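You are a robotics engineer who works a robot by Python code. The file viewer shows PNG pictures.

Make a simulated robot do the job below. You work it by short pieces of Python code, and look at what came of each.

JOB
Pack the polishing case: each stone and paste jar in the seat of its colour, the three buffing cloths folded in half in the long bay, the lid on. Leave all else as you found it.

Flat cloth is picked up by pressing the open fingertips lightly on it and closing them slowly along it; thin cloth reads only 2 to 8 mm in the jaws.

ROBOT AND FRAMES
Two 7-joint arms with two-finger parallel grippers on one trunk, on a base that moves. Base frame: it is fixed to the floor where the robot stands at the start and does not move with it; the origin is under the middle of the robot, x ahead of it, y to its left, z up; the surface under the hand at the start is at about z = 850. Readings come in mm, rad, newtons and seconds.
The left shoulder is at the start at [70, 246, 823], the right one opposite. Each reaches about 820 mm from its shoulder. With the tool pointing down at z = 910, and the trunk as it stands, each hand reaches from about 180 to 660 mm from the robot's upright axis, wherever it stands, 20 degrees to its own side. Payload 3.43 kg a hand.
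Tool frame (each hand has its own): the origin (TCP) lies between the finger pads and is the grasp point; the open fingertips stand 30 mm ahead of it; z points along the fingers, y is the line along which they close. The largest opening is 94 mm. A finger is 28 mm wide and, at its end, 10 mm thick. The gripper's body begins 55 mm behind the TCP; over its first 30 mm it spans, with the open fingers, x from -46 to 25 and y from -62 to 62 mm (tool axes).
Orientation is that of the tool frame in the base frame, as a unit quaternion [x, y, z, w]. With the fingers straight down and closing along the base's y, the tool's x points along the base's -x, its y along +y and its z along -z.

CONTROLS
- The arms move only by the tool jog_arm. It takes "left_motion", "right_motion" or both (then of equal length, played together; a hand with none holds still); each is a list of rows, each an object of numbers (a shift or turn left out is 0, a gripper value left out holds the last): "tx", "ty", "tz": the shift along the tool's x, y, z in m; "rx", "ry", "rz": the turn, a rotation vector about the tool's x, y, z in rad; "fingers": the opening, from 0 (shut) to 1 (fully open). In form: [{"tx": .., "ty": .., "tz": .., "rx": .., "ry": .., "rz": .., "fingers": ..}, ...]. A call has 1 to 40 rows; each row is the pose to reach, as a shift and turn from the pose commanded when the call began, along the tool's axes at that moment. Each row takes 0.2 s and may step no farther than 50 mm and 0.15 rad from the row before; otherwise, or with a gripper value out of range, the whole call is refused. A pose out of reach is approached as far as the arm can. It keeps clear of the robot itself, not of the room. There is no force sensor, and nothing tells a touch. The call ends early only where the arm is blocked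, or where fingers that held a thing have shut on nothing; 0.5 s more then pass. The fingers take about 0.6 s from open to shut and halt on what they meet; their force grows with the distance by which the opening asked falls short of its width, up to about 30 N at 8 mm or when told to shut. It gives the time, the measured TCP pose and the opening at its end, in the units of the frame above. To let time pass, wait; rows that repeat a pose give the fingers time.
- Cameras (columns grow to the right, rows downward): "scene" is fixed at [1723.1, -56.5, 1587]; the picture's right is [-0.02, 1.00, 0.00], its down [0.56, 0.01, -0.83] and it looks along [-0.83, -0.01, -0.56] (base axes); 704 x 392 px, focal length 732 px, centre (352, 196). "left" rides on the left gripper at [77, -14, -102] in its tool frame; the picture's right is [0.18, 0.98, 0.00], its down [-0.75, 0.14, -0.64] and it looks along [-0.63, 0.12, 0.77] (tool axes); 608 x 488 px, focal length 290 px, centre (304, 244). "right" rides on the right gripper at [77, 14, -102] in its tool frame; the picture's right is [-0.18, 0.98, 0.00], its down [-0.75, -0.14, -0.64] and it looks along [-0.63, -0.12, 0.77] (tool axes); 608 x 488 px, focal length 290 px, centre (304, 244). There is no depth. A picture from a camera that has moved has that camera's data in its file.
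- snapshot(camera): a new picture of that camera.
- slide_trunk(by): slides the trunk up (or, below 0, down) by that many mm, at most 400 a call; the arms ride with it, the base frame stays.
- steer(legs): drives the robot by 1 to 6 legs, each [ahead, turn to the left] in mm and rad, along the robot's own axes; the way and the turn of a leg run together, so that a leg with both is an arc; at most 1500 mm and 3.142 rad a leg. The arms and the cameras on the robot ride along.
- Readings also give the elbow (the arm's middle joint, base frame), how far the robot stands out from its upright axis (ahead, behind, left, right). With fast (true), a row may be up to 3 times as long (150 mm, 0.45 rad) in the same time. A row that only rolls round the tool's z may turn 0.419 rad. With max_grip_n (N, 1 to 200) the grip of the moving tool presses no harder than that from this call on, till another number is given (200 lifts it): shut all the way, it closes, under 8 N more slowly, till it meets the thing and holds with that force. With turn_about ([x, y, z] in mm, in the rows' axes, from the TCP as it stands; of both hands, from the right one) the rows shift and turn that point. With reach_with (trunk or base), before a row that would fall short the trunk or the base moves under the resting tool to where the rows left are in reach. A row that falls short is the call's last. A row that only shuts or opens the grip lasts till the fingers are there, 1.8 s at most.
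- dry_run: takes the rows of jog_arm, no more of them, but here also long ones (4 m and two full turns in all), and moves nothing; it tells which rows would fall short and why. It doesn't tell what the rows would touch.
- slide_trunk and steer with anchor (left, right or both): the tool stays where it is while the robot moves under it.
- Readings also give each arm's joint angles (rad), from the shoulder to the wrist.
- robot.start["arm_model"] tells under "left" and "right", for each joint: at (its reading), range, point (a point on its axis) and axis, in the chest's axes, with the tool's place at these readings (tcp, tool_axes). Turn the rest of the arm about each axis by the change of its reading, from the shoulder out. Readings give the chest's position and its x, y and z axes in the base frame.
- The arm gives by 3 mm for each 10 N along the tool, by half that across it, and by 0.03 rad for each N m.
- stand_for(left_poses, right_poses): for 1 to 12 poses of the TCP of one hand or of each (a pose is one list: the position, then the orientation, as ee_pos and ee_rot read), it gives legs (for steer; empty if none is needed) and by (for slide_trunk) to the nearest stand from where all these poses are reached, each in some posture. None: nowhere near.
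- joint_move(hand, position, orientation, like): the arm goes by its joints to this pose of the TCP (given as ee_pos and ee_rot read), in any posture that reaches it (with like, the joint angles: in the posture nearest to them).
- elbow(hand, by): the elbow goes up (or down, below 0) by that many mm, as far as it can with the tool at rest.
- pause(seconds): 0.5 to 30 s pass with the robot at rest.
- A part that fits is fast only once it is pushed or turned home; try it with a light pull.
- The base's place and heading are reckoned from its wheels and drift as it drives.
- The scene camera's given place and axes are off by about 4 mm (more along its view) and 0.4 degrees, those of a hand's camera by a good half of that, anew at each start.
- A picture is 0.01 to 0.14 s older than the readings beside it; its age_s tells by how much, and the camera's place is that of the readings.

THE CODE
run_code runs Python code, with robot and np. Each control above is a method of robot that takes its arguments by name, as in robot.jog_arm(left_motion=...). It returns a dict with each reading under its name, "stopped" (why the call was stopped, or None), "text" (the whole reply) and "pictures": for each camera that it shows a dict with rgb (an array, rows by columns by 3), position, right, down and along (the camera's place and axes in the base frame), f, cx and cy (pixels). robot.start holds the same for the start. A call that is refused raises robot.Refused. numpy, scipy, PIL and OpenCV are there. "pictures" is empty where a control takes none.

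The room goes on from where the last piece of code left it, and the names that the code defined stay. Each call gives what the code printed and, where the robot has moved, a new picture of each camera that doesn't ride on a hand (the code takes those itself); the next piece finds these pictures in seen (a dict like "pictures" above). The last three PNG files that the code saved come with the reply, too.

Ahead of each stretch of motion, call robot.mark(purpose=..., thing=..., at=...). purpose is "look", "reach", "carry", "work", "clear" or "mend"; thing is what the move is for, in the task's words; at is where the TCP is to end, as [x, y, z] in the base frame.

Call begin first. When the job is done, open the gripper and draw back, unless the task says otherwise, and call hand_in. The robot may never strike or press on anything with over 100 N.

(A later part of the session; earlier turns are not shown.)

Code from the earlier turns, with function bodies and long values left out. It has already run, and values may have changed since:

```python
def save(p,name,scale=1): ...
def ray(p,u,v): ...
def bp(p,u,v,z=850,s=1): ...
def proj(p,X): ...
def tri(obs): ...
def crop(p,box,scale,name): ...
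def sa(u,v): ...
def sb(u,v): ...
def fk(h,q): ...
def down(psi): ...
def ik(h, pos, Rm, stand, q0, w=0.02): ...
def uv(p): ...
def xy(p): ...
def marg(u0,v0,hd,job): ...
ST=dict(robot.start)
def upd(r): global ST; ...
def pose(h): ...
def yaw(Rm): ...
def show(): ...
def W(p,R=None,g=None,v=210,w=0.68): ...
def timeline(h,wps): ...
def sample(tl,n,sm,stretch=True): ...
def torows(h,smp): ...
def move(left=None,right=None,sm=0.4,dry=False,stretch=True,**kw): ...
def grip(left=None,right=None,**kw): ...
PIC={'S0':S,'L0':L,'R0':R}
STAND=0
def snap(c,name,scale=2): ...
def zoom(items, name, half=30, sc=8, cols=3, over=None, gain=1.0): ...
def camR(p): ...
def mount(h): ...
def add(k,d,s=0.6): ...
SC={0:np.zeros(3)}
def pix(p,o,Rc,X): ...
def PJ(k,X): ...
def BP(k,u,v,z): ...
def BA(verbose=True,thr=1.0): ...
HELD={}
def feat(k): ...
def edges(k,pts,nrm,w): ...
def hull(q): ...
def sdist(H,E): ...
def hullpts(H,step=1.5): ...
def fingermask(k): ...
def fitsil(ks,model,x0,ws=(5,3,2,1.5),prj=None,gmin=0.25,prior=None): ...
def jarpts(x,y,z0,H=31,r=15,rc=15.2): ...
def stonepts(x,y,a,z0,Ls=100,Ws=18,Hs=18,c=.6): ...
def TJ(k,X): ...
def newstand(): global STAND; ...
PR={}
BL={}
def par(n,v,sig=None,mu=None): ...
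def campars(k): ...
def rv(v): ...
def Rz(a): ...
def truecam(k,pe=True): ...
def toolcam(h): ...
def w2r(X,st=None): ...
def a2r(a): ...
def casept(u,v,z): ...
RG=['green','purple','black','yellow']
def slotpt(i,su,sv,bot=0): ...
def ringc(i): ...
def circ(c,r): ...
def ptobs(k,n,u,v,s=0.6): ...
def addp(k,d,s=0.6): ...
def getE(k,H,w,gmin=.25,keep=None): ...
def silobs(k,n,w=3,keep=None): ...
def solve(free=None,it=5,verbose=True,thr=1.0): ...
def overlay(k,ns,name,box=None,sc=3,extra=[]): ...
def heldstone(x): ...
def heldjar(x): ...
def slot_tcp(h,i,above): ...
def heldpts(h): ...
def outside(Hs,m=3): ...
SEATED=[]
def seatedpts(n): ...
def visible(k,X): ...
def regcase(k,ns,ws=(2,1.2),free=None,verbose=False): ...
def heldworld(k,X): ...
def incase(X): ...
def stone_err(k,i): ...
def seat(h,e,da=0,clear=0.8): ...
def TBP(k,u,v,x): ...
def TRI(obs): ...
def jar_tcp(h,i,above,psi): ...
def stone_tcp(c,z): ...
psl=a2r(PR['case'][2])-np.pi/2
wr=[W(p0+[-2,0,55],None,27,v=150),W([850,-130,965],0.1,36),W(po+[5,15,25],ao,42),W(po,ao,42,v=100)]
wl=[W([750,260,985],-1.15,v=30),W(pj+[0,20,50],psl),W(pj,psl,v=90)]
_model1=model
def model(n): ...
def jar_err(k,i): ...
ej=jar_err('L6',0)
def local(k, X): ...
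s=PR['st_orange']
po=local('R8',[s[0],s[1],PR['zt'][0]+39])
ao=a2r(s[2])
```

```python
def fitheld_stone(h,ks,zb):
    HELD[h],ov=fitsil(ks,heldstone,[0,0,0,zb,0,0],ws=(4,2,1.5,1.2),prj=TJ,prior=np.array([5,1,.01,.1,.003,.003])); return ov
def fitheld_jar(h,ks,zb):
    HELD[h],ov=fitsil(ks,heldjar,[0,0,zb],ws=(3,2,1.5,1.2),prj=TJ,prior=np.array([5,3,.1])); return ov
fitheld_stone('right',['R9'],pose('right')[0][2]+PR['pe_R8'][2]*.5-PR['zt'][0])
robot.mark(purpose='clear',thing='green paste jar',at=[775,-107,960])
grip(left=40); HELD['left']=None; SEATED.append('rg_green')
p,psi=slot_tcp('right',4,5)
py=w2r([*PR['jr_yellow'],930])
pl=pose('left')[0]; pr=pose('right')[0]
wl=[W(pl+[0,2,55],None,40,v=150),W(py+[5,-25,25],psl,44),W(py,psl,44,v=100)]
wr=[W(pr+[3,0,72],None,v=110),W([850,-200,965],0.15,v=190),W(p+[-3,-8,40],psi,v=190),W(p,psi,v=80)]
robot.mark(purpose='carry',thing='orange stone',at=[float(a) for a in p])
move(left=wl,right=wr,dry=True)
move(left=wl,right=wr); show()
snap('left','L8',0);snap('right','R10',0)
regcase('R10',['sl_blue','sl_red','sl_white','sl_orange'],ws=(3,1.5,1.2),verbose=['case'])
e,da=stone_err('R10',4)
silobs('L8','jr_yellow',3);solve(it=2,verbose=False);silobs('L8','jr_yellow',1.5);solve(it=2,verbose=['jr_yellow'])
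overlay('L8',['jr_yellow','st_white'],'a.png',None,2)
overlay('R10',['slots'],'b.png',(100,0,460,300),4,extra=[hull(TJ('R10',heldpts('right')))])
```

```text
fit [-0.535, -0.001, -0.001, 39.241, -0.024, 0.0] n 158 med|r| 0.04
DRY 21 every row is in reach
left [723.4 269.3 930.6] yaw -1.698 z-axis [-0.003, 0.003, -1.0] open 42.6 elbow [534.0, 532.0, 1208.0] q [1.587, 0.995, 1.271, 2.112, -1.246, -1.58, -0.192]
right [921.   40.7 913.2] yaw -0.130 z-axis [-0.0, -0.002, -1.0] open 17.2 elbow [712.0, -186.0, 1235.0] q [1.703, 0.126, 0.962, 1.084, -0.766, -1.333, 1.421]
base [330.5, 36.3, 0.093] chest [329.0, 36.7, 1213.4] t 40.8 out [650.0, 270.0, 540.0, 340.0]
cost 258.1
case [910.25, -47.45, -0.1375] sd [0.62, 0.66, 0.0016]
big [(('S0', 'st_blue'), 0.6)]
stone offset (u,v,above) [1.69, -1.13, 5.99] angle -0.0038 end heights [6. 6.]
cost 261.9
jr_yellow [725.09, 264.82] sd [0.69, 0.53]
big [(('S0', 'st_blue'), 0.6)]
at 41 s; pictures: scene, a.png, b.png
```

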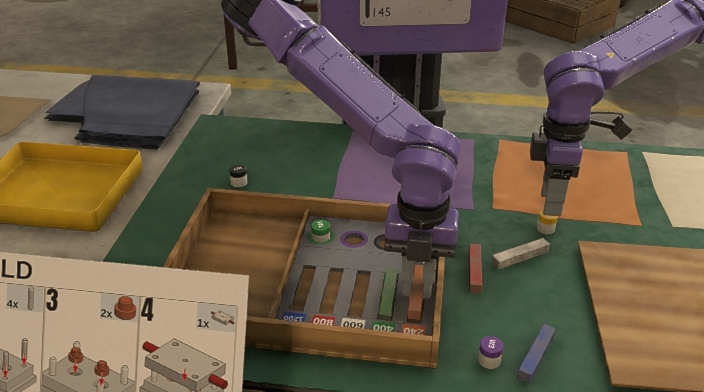

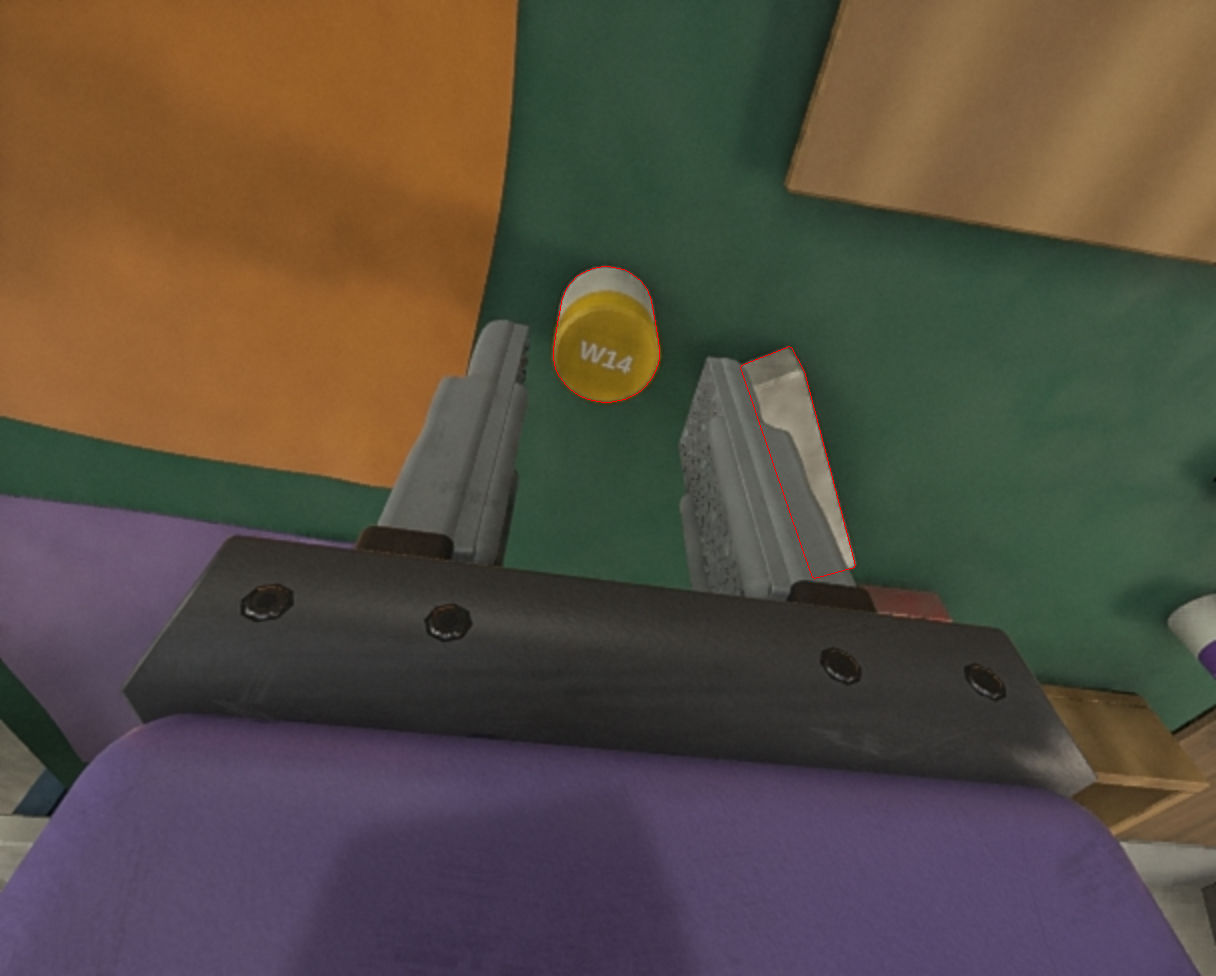

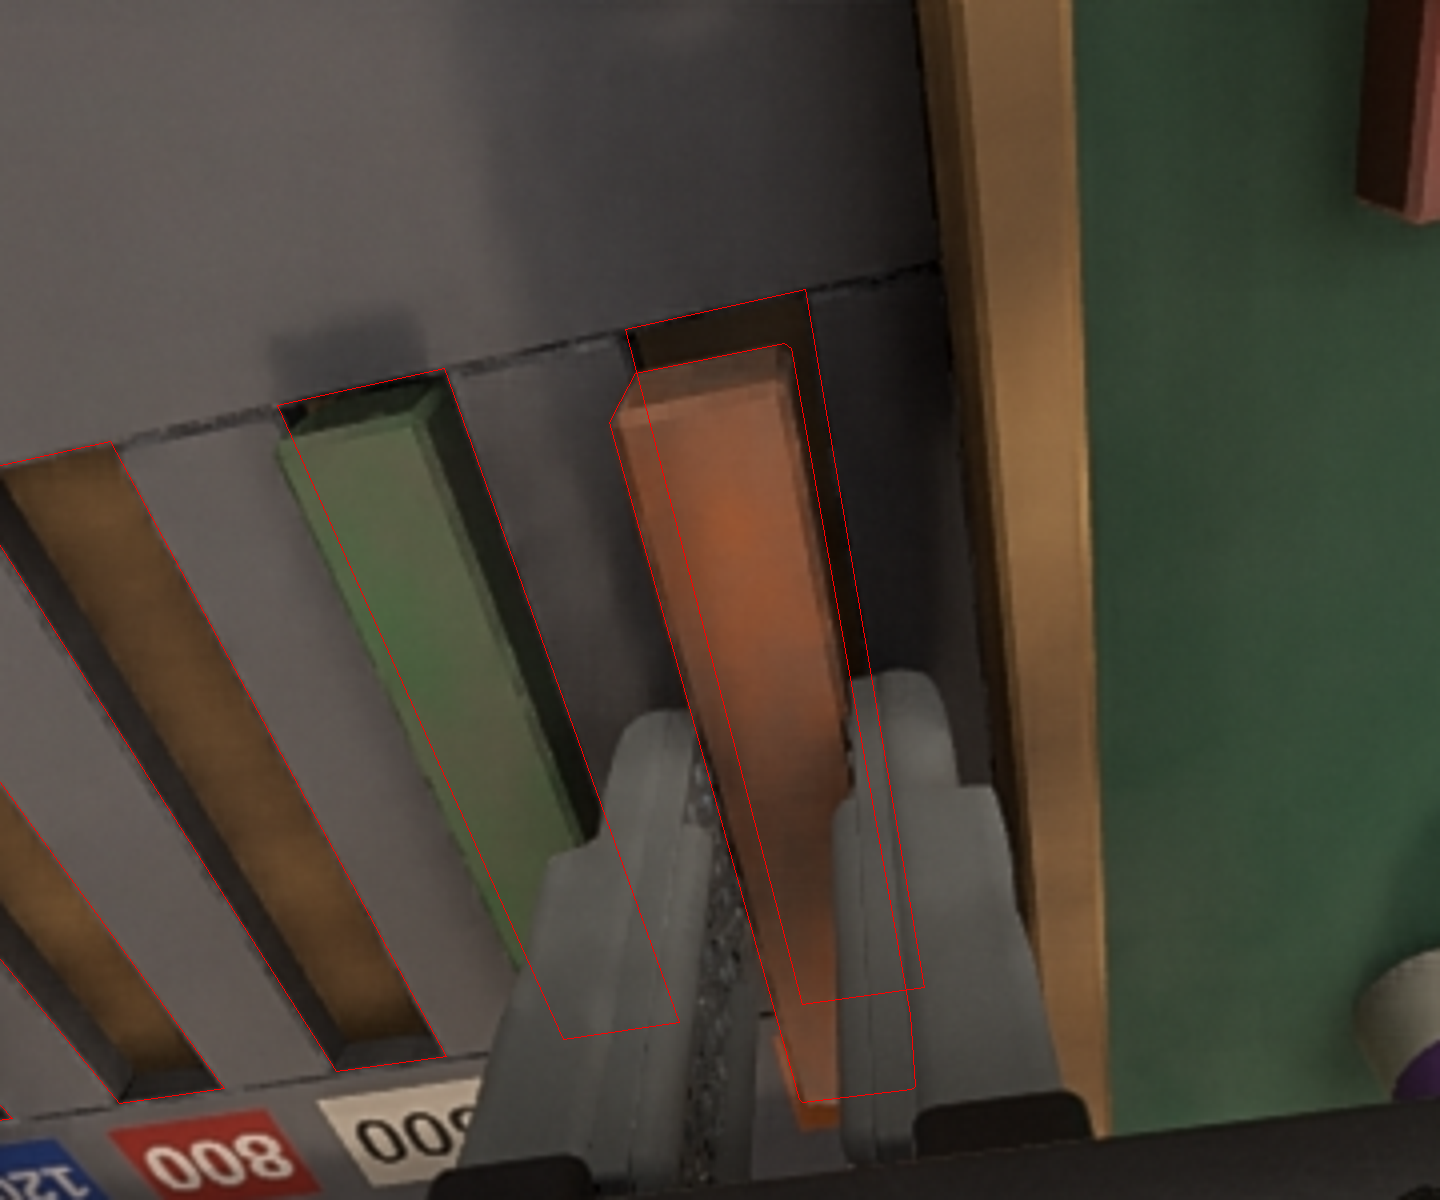

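```python
def seat(h,e,da=0,clear=0.8):
    p,Rm=pose(h); d=Rz(a2r(PR['case'][2]))@np.array([-e[0],-e[1],0]); dz=e[2]+PR['ins'][9]-clear; R1=Rz(-da)@down(yaw(Rm))
    wp=[W(p+d-[0,0,max(0,e[2]-3)],R1),W(p+d-[0,0,dz],R1,v=30)]; wp[0]['dt']=0.3
    tgt=wp[-1]['p']; move(**{h:wp},sm=0.2); print('target',tgt,'got',pose(h)[0],'open',ST[h+'_opening'])
seat('right',e+[0.2,0,0],da*.5)
snap('right','R11',0); stone_err('R11',4)
py=local('L8',[*PR['jr_yellow'],PR['zt'][0]+45.5])
robot.mark(purpose='reach',thing='yellow paste jar',at=[float(a) for a in py])
move(left=[W(py,psl,42,v=90)]); grip(left=0,max_grip_n=25); show()
snap('left','L9',0)
ov=fitheld_jar('left',['L9'],pose('left')[0][2]+PR['pe_L8'][2]*.5-PR['zt'][0])
overlay('R11',['slots'],'b.png',(160,0,420,300),4,extra=[hull(TJ('R11',heldpts('right')))])
```

```text
target [919.3  42.1 900.1] got [919.1  42.9 900.1] open 17.2
stone offset (u,v,above) [-0.77, 1.29, -7.05] angle -0.0007 end heights [-7.  -7.1]
left [722.  268.4 895.4] yaw -1.708 z-axis [-0.002, -0.004, -1.0] open 28.3 elbow [539.0, 528.0, 1195.0] q [1.524, 0.97, 1.232, 2.073, -1.346, -1.489, -0.23]
right [919.2  42.9 900.2] yaw -0.130 z-axis [-0.0, -0.002, -1.0] open 17.2 elbow [712.0, -182.0, 1228.0] q [1.682, 0.112, 0.949, 1.068, -0.778, -1.309, 1.412]
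base [330.5, 36.3, 0.093] chest [328.9, 37.0, 1213.4] t 44.1 out [650.0, 270.0, 540.0, 340.0]
fit [-0.427, 0.017, 45.206] n 78 med|r| 0.09
at 44 s; pictures: scene, b.png
```

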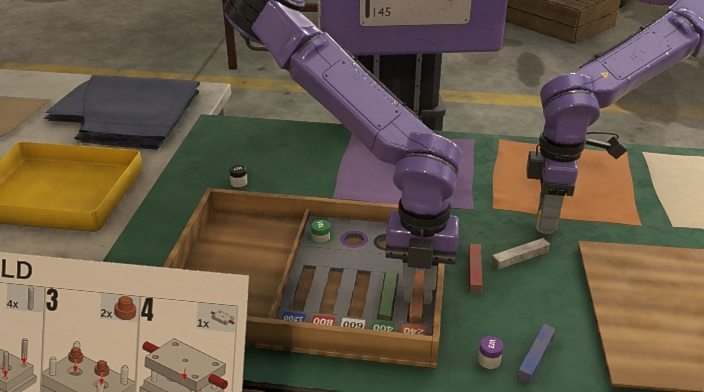

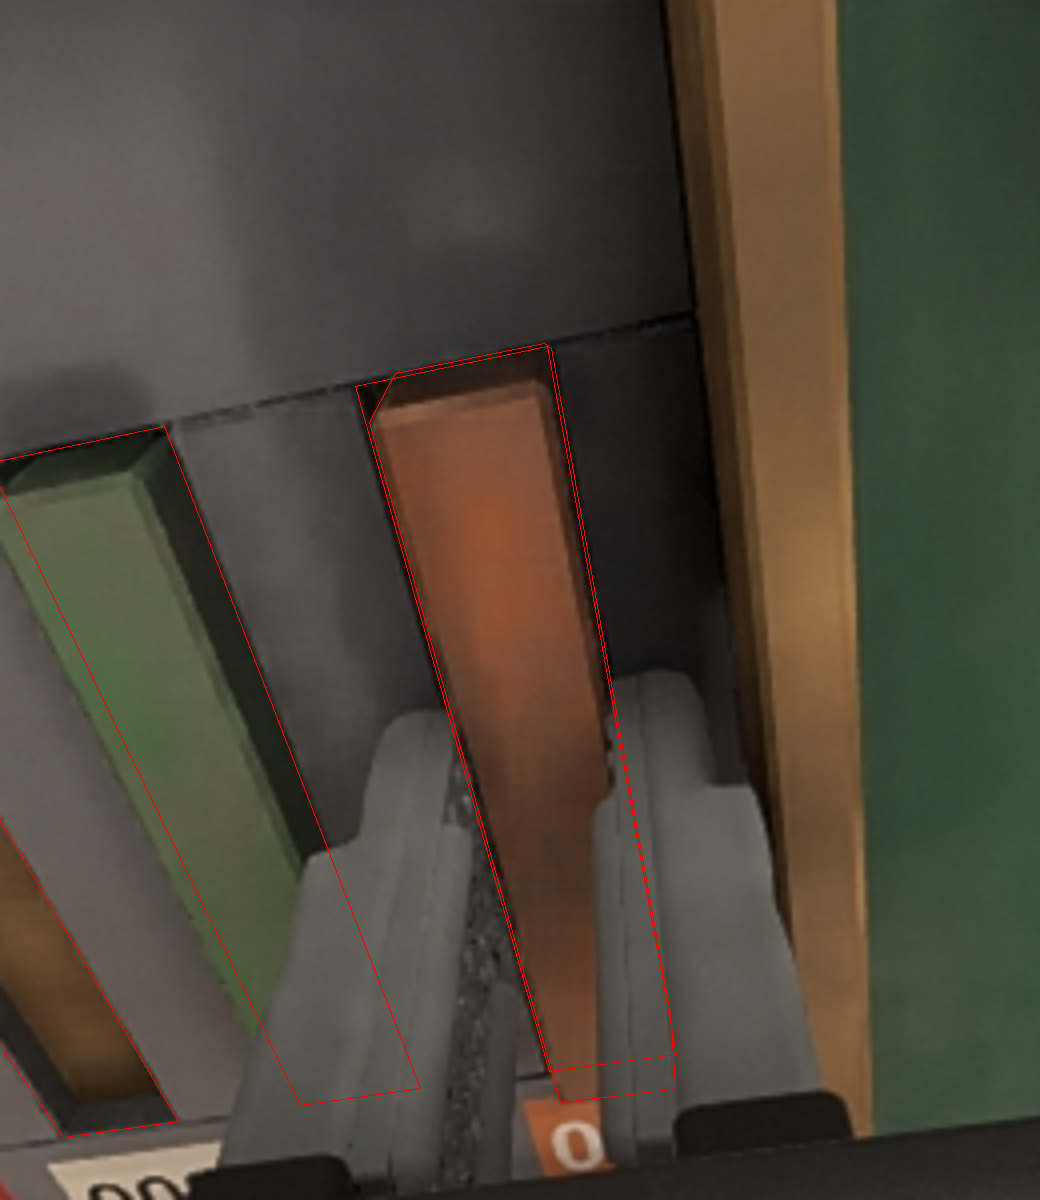

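```python
pr=pose('right')[0]; pl=pose('left')[0]
robot.mark(purpose='clear',thing='orange stone',at=[740,-200,975])
w0=W(pr+[0,-1.0,0],None,22); w0['dt']=0.4
w1=W(pr+[0,-1.0,0],None,22); w1['dt']=0.2
move(right=[w0,w1],sm=0.2); print(ST['right_opening'])
HELD['right']=None; SEATED.append('sl_orange')
pr=pose('right')[0]
pj=jar_tcp('left',3,5,psl)
wr=[W(pr+[0,0,25],None,22,v=110),W(pr+[-5,-8,60],None,26,v=150),W([740,-200,975],-0.1,44)]
wl=[W(pl+[3,-5,65],None,v=90),W(pj+[0,8,45],psl,v=170),W(pj,psl,v=80)]
robot.mark(purpose='carry',thing='yellow paste jar',at=[float(a) for a in pj])
move(left=wl,right=wr,dry=True)
move(left=wl,right=wr); show()
snap('left','L10',0)
regcase('L10',['rg_yellow','rg_black','rg_purple','ho_yellow','sl_white','sl_red'],ws=(3,1.5,1.2),verbose=['case'])
ej=jar_err('L10',3)
overlay('L10',['slots','holes'],'a.png',(60,0,608,330),3,extra=[hull(TJ('L10',heldpts('left')))])
```

```text
21.6
DRY 15 every row is in reach
left [795.5  55.  917.9] yaw -1.698 z-axis [0.003, -0.0, -1.0] open 28.3 elbow [659.0, 349.0, 1196.0] q [1.531, 0.215, 1.318, 1.531, -1.143, -1.559, -0.01]
right [ 739.5 -200.9  974.8] yaw -0.102 z-axis [0.004, 0.008, -1.0] open 43.7 elbow [549.0, -456.0, 1276.0] q [2.316, 1.215, 0.609, 2.267, -1.124, -1.447, 1.543]
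base [330.5, 36.3, 0.093] chest [329.0, 36.7, 1214.6] t 48.7 out [520.0, 270.0, 350.0, 590.0]
cost 274.0
case [910.18, -47.36, -0.1373] sd [0.6, 0.64, 0.0016]
numpy/_core/fromnumeric.py:3860: RuntimeWarning: Mean of empty slice.
  return _methods._mean(a, axis=axis, dtype=dtype,
numpy/_core/_methods.py:144: RuntimeWarning: invalid value encountered in scalar divide
  ret = ret.dtype.type(ret / rcount)
big [(('S0', 'st_blue'), 0.6)]
jar offset (u,v,above) [-0.15, 0.65, 4.67]
at 49 s; pictures: scene, a.png
```

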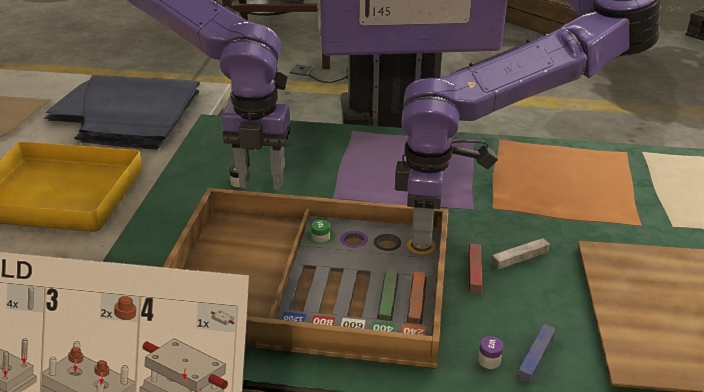

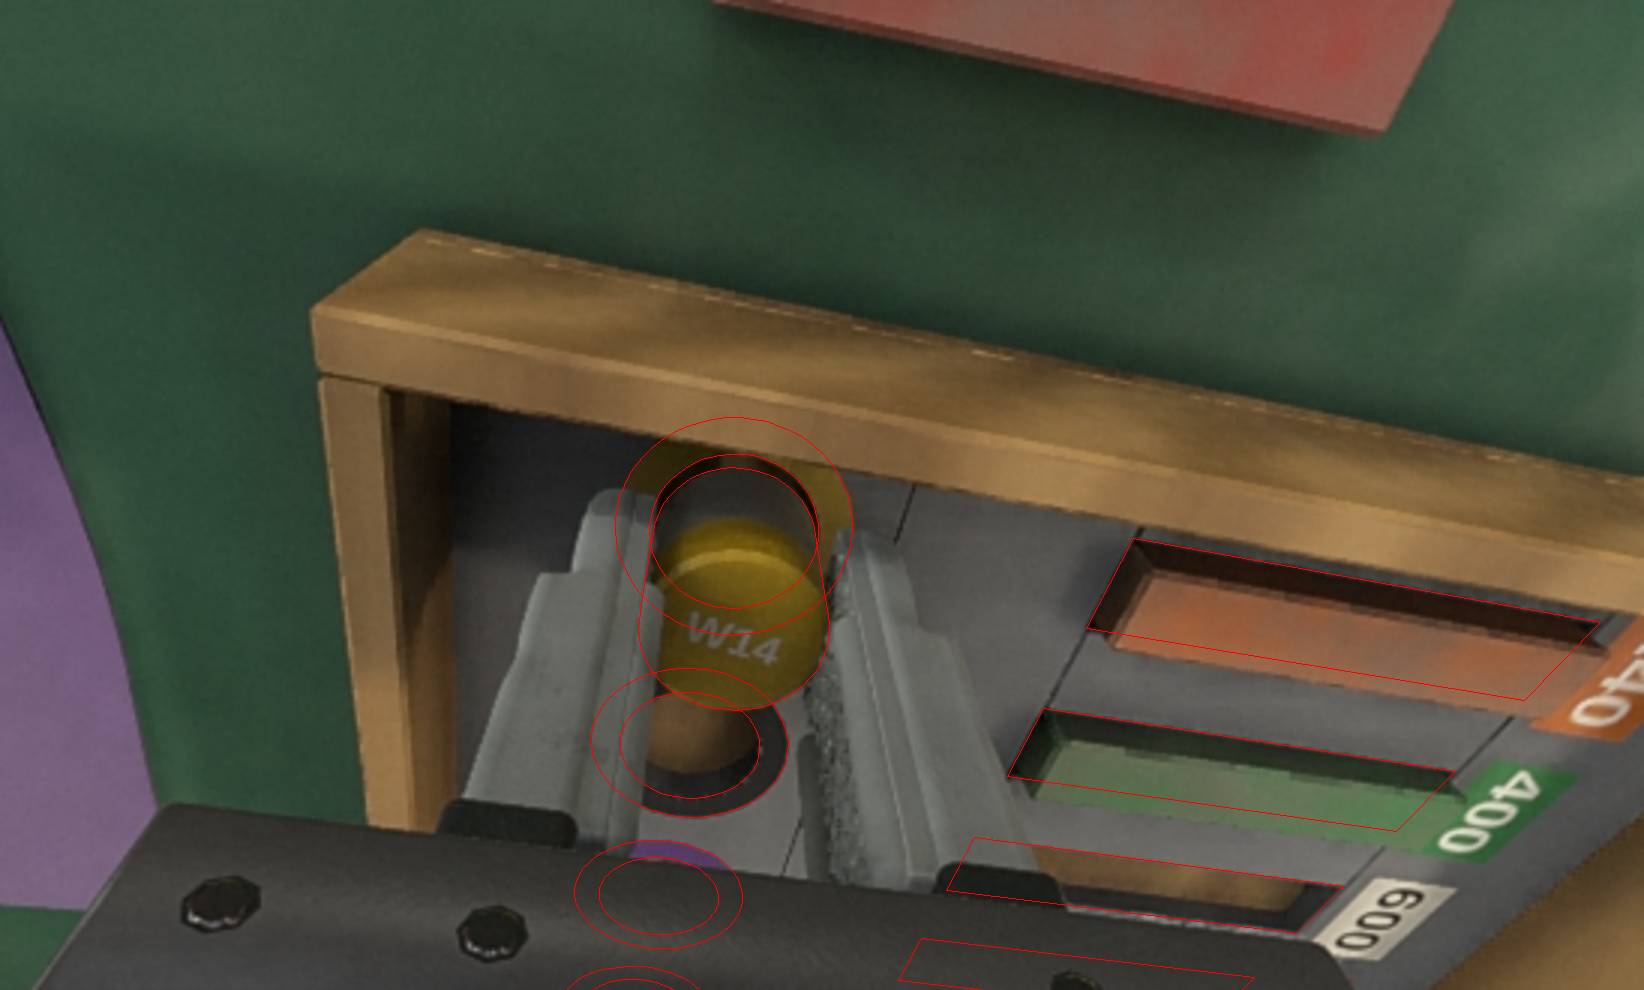

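```python
import warnings; warnings.filterwarnings('ignore')
for k in [k for k,b in BL.items() if len(b[0]())==0]: del BL[k]
seat('left',ej*[1,.8,1],0,0.5)
snap('left','L11',0); jar_err('L11',3)
overlay('L11',['holes'],'a.png',(200,60,460,300),4,extra=[hull(TJ('L11',heldpts('left')))])
# plan the second heading
def standnow(): b=ST['robot x, y, heading']; return np.array([b[0],b[1],b[2],ST['chest position'][2]])
for hd in(-0.36,-0.40,-0.44,-0.48):
    st=standnow(); st[2]=hd; out=[]
    for h,n,X in [('right','bj',[*PR['jr_black'],895]),('right','bjup',[*PR['jr_black'],950]),('right','bseat',ringc(2)+[0,0,38]),('left','pj',[*PR['jr_purple'],895]),('left','blue',[*PR['st_blue'][:2],889]),('left','white',[*PR['st_white'][:2],950]),('left','red',[*PR['st_red'][:2],950]),('left','sblue',casept(0,-84,899))]:
        sh=Rz(hd)@[70,246 if h=='left' else -246,0]+[st[0],st[1],st[3]]; out.append((n,round(np.linalg.norm(w2r(X)+[0,0,190]-sh))))
    print(hd,out)
```

```text
target [795.6  54.5 905.8] got [795.6  54.5 906.5] open 28.3
jar offset (u,v,above) [0.28, -0.47, -6.74]
-0.36 [('bj', 315), ('bjup', 296), ('bseat', 540), ('pj', 565), ('blue', 550), ('white', 327), ('red', 377), ('sblue', 569)]
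-0.4 [('bj', 324), ('bjup', 306), ('bseat', 548), ('pj', 557), ('blue', 541), ('white', 319), ('red', 367), ('sblue', 559)]
-0.44 [('bj', 333), ('bjup', 316), ('bseat', 557), ('pj', 548), ('blue', 533), ('white', 311), ('red', 358), ('sblue', 549)]
-0.48 [('bj', 343), ('bjup', 326), ('bseat', 565), ('pj', 540), ('blue', 526), ('white', 303), ('red', 349), ('sblue', 539)]
at 50 s; pictures: scene, a.png
```

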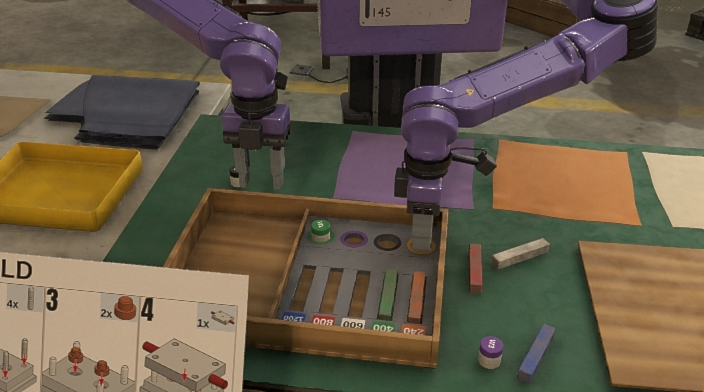

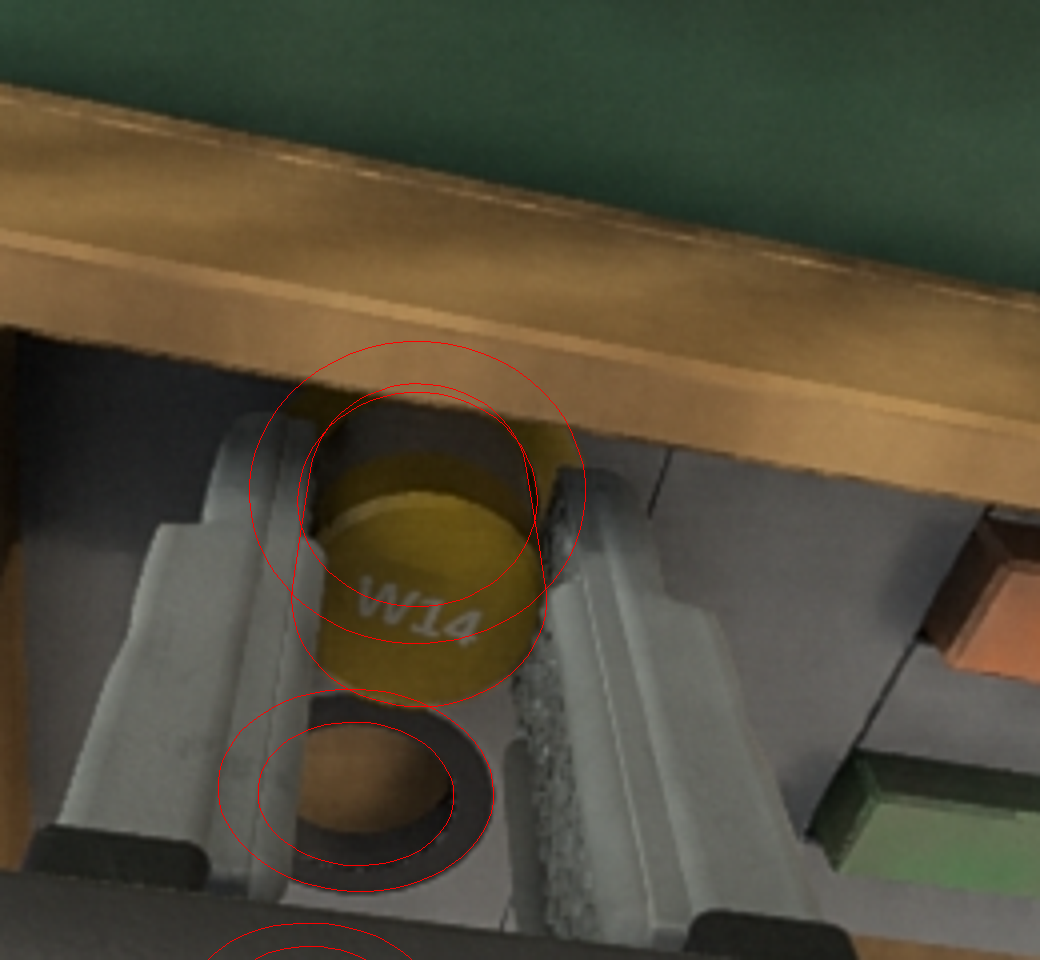

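```python
robot.mark(purpose='clear',thing='yellow paste jar',at=[796,55,960])
grip(left=38); HELD['left']=None; SEATED.append('rg_yellow')
pl=pose('left')[0]
pw,aw=stone_tcp('white',935); aw-=np.pi
robot.mark(purpose='reach',thing='white stone',at=[float(a) for a in pw])
move(left=[W(pl+[0,0,52],None,38,v=150),W(pw+[0,-40,25],aw-.15,40),W(pw,aw,40,v=120)])
r=upd(robot.steer(legs=[[0,-0.49]],anchor='left')); show(); newstand()
snap('left','L12',0);snap('right','R12',0)
par('sc_%d'%STAND,SC[STAND],[40,40,.06])
overlay('L12',['st_white','st_red','jr_purple'],'a.png',None,2)
overlay('R12',['jr_black'],'b.png',None,2)
```

```text
left [803.7 201.1 935.3] yaw -1.113 z-axis [-0.002, 0.004, -1.0] open 38.4 elbow [642.0, 483.0, 1205.0] q [1.768, 1.548, 1.087, 2.25, -1.271, -1.613, 0.508]
right [ 570.3 -372.1  974.6] yaw -0.614 z-axis [0.001, 0.004, -1.0] open 43.7 elbow [280.0, -500.0, 1278.0] q [2.328, 1.199, 0.602, 2.262, -1.108, -1.447, 1.536]
base [330.7, 39.1, -0.418] chest [328.5, 36.7, 1212.3] t 58.2 out [440.0, 270.0, 600.0, 590.0]
at 58 s; pictures: scene, a.png, b.png
```

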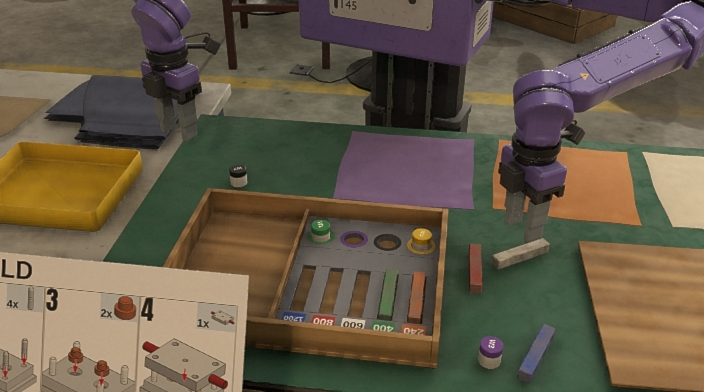

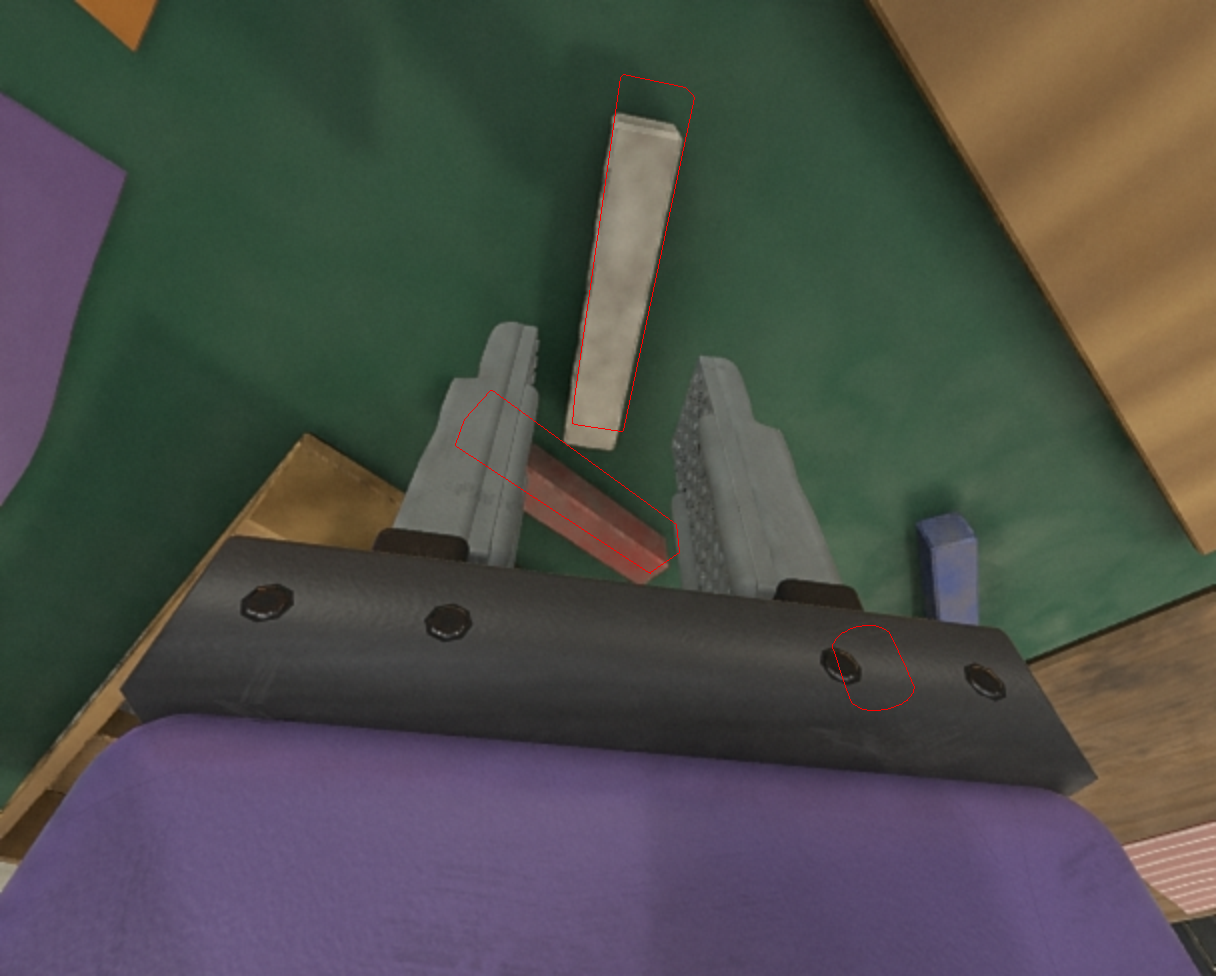

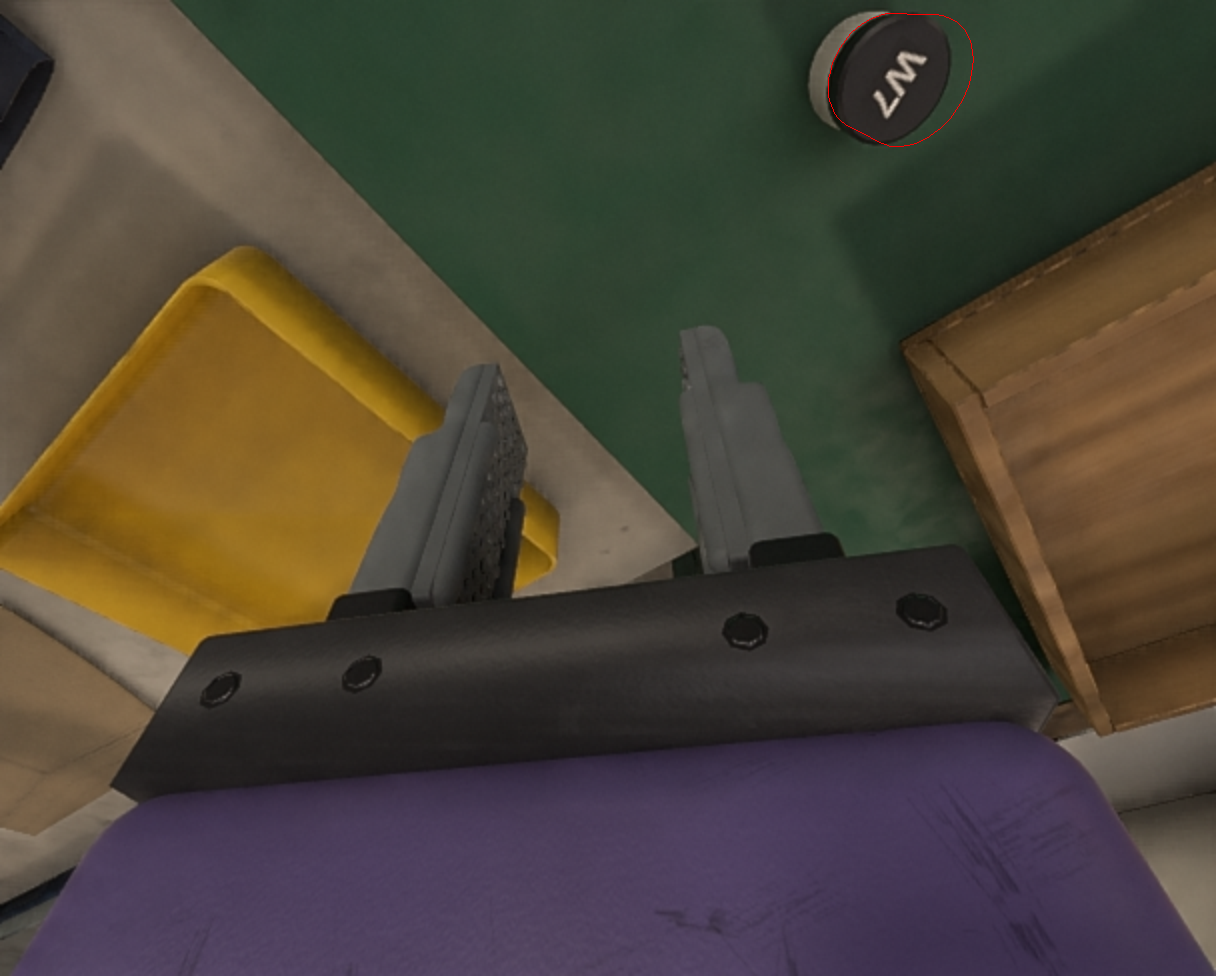

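```python
addp('L12',{'cl_o4':(67.7,25.7),'cl_p3':(63.5,86.2),'lid4':(600.5,276)},1.0)
solve(free=['sc_2'],it=3,verbose=True)
silobs('L8','st_white',2)
for w in(5,2.5,1.5):
    silobs('L12','st_white',w);silobs('R12','jr_black',w);silobs('L12','st_blue',min(w,2.5));silobs('L12','st_red',min(w,2.5))
    solve(it=2,verbose=['sc_2','st_white','st_red','st_blue','sd'] if w==1.5 else False)
overlay('L12',['st_white','st_red','st_blue'],'a.png',(200,20,560,340),3)
s=PR['st_white']; pw=local('L12',[s[0],s[1],PR['zt'][0]+39]); aw=a2r(s[2])-np.pi; print(pw,aw,PR['pe_L12'])
```

```text
cost 3.3
sc_2 [0.9406, -1.5124, 0.0101] sd [0.39, 1.0, 0.0023]
big [(('S0', 'st_blue'), 0.6), (('L12', 'lid4'), 1.3)]
cost 291.8
sd [99.44, 17.9, 17.35] sd [0.21, 0.078, 0.16]
st_red [838.6, 131.02, -0.1141] sd [0.6, 0.54, 0.0034]
st_white [802.09, 207.99, 2.05] sd [0.6, 0.52, 0.0026]
st_blue [1016.12, 190.79, -0.5193] sd [0.7, 0.71, 0.0036]
sc_2 [0.6452, -1.0, 0.0092] sd [0.6, 0.76, 0.0016]
big [(('S0', 'st_blue'), 0.5)]
[802.9 204.6 888.9] -1.1019103201584355 [ 0.   0.1  0.1 -0.  -0.   0. ]
at 58 s; pictures: a.png
```

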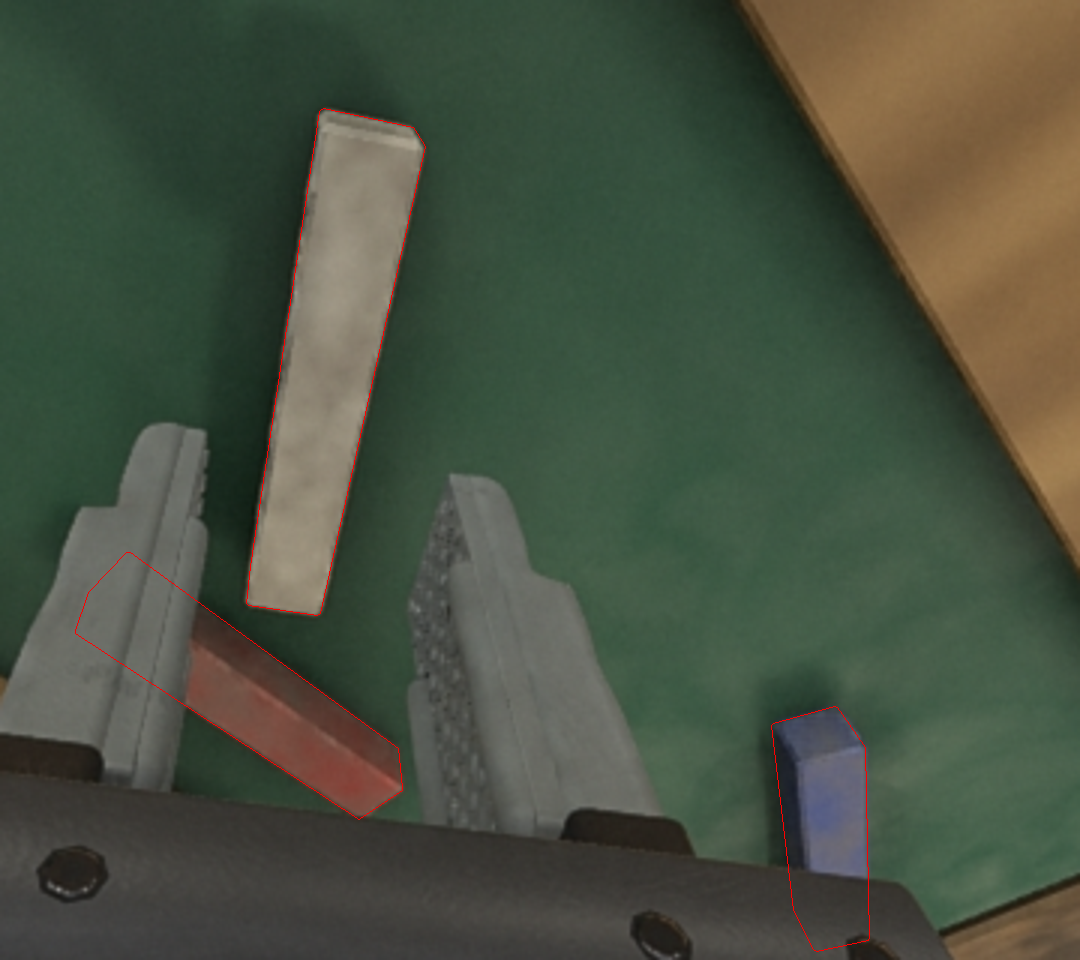

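```python
robot.mark(purpose='reach',thing='white stone',at=[float(a) for a in pw])
move(left=[W(pw+[0,0,18],aw,34,v=110),W(pw,aw,32,v=70)]); grip(left=0,max_grip_n=25); show()
snap('left','L13',0)
fitheld_stone('left',['L13'],pose('left')[0][2]-PR['zt'][0])
assert 15<ST['left_opening']<20
p,psi=slot_tcp('left',2,5); pl=pose('left')[0]
pb=w2r([*PR['jr_black'],930]); ab=-0.3
wl=[W(pl+[3,-3,72],None,v=130),W([870,60,962],psi-.3,v=190),W(p+[-2,5,40],psi,v=190),W(p,psi,v=80)]
wr=[W(pb+[0,-10,25],ab,46),W(pb,ab,46,v=80)]
robot.mark(purpose='carry',thing='white stone',at=[float(a) for a in p])
move(left=wl,right=wr,dry=True)
move(left=wl,right=wr); show()
snap('left','L14',0);snap('right','R13',0)
silobs('R13','jr_black',3)
regcase('L14',['sl_blue','sl_red','sl_white'],ws=(3,1.5,1.2),verbose=['case','sc_2'])
e,da=stone_err('L14',2)
overlay('R13',['jr_black'],'a.png',(150,0,450,300),2)
overlay('L14',['slots'],'b.png',(100,0,500,300),4,extra=[hull(TJ('L14',heldpts('left')))])
```

```text
left [802.7 205.4 888.9] yaw -1.103 z-axis [-0.002, 0.001, -1.0] open 17.2 elbow [650.0, 478.0, 1202.0] q [1.698, 1.508, 1.009, 2.196, -1.414, -1.443, 0.463]
right [ 570.4 -371.9  974.7] yaw -0.614 z-axis [0.001, 0.004, -1.0] open 43.7 elbow [280.0, -500.0, 1277.0] q [2.328, 1.201, 0.602, 2.262, -1.108, -1.447, 1.536]
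base [330.7, 39.1, -0.418] chest [328.4, 36.9, 1212.3] t 60.5 out [440.0, 270.0, 600.0, 590.0]
fit [-0.713, 0.027, -0.001, 38.845, 0.0, 0.0] n 159 med|r| 0.06
DRY 16 every row is in reach
left [909.  -52.7 913. ] yaw -0.148 z-axis [0.004, 0.002, -1.0] open 17.2 elbow [783.0, 237.0, 1219.0] q [1.644, 0.522, 1.152, 1.4, -1.03, -1.429, 1.518]
right [ 587.5 -271.5  930.4] yaw -0.303 z-axis [-0.001, -0.004, -1.0] open 46.6 elbow [389.0, -478.0, 1294.0] q [2.077, 0.829, 0.745, 2.293, -1.262, -1.211, 1.548]
base [330.7, 39.1, -0.418] chest [328.5, 36.6, 1211.3] t 64.1 out [620.0, 270.0, 440.0, 520.0]
cost 309.8
case [910.26, -47.37, -0.137] sd [0.53, 0.57, 0.0014]
sc_2 [0.716, -0.981, 0.0088] sd [0.52, 0.59, 0.0011]
big [(('S0', 'st_blue'), 0.6)]
stone offset (u,v,above) [1.04, -1.19, 6.06] angle -0.0031 end heights [6.1 6.1]
at 64 s; pictures: scene, a.png, b.png
```

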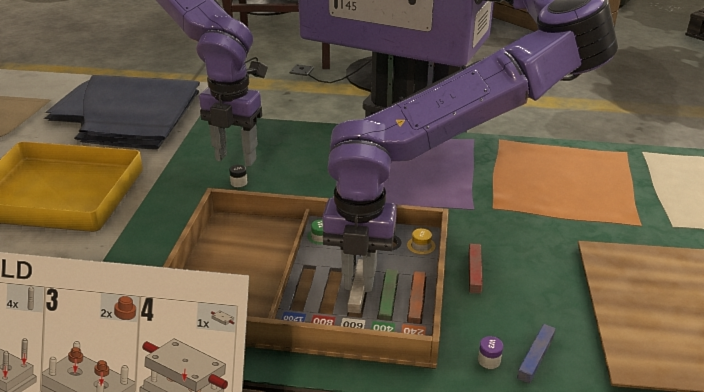

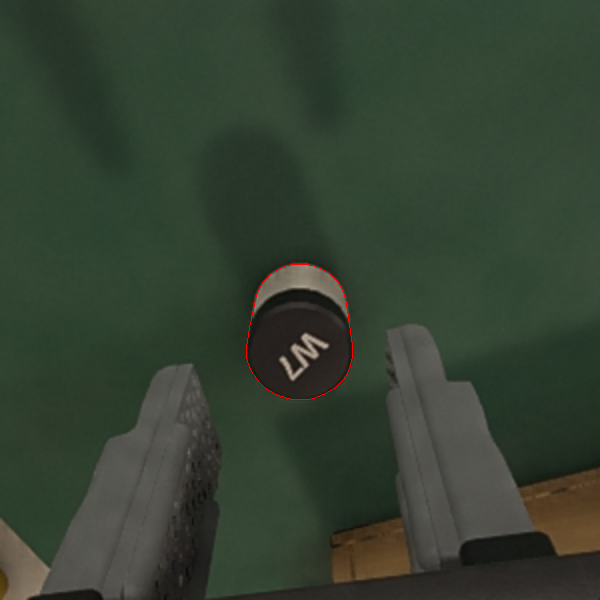

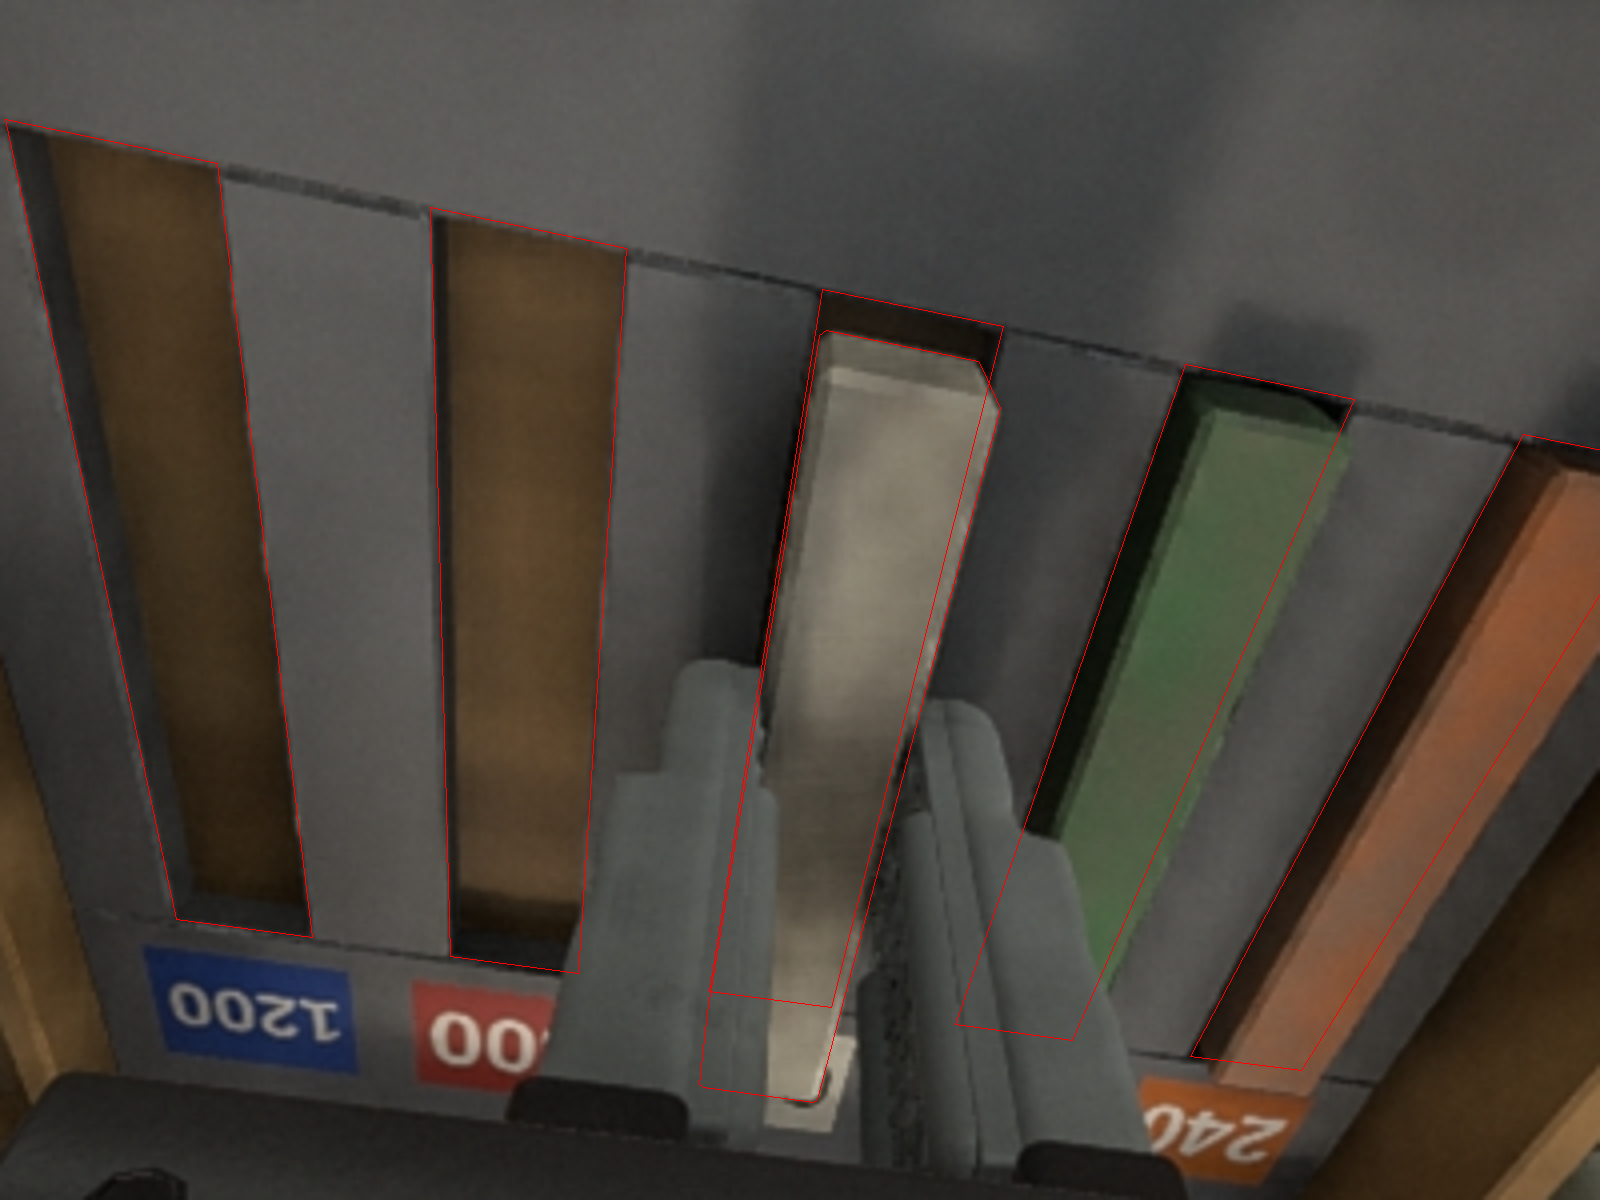

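```python
seat('left',e*[.75,.75,1],0)
snap('left','L15',0); stone_err('L15',2)
pb=local('R13',[*PR['jr_black'],PR['zt'][0]+45.5])
robot.mark(purpose='reach',thing='black paste jar',at=[float(a) for a in pb])
move(right=[W(pb,ab,42,v=90)]); grip(right=0,max_grip_n=25); show()
snap('right','R14',0)
ov=fitheld_jar('right',['R14'],pose('right')[0][2]-PR['zt'][0])
overlay('L15',['slots'],'b.png',(180,0,440,300),3,extra=[hull(TJ('L15',heldpts('left')))])
zoom([('R14',300,195)],'a.png',half=60,sc=5,over=ov)
```

```text
target [908.4 -51.7 899.8] got [907.9 -51.2 899.3] open 17.2
stone offset (u,v,above) [-0.3, 0.22, -7.88] angle -0.0026 end heights [-7.8 -7.9]
left [907.8 -51.2 899.3] yaw -0.150 z-axis [0.002, 0.002, -1.0] open 17.2 elbow [783.0, 235.0, 1213.0] q [1.625, 0.517, 1.138, 1.391, -1.051, -1.398, 1.506]
right [ 587.3 -271.8  895.1] yaw -0.295 z-axis [-0.003, 0.007, -1.0] open 28.6 elbow [404.0, -477.0, 1279.0] q [1.986, 0.792, 0.714, 2.246, -1.37, -1.126, 1.541]
base [330.7, 39.1, -0.418] chest [328.5, 36.9, 1211.3] t 67.6 out [620.0, 270.0, 440.0, 520.0]
fit [0.662, -0.292, 45.092] n 74 med|r| 0.19
at 68 s; pictures: scene, b.png, a.png
```

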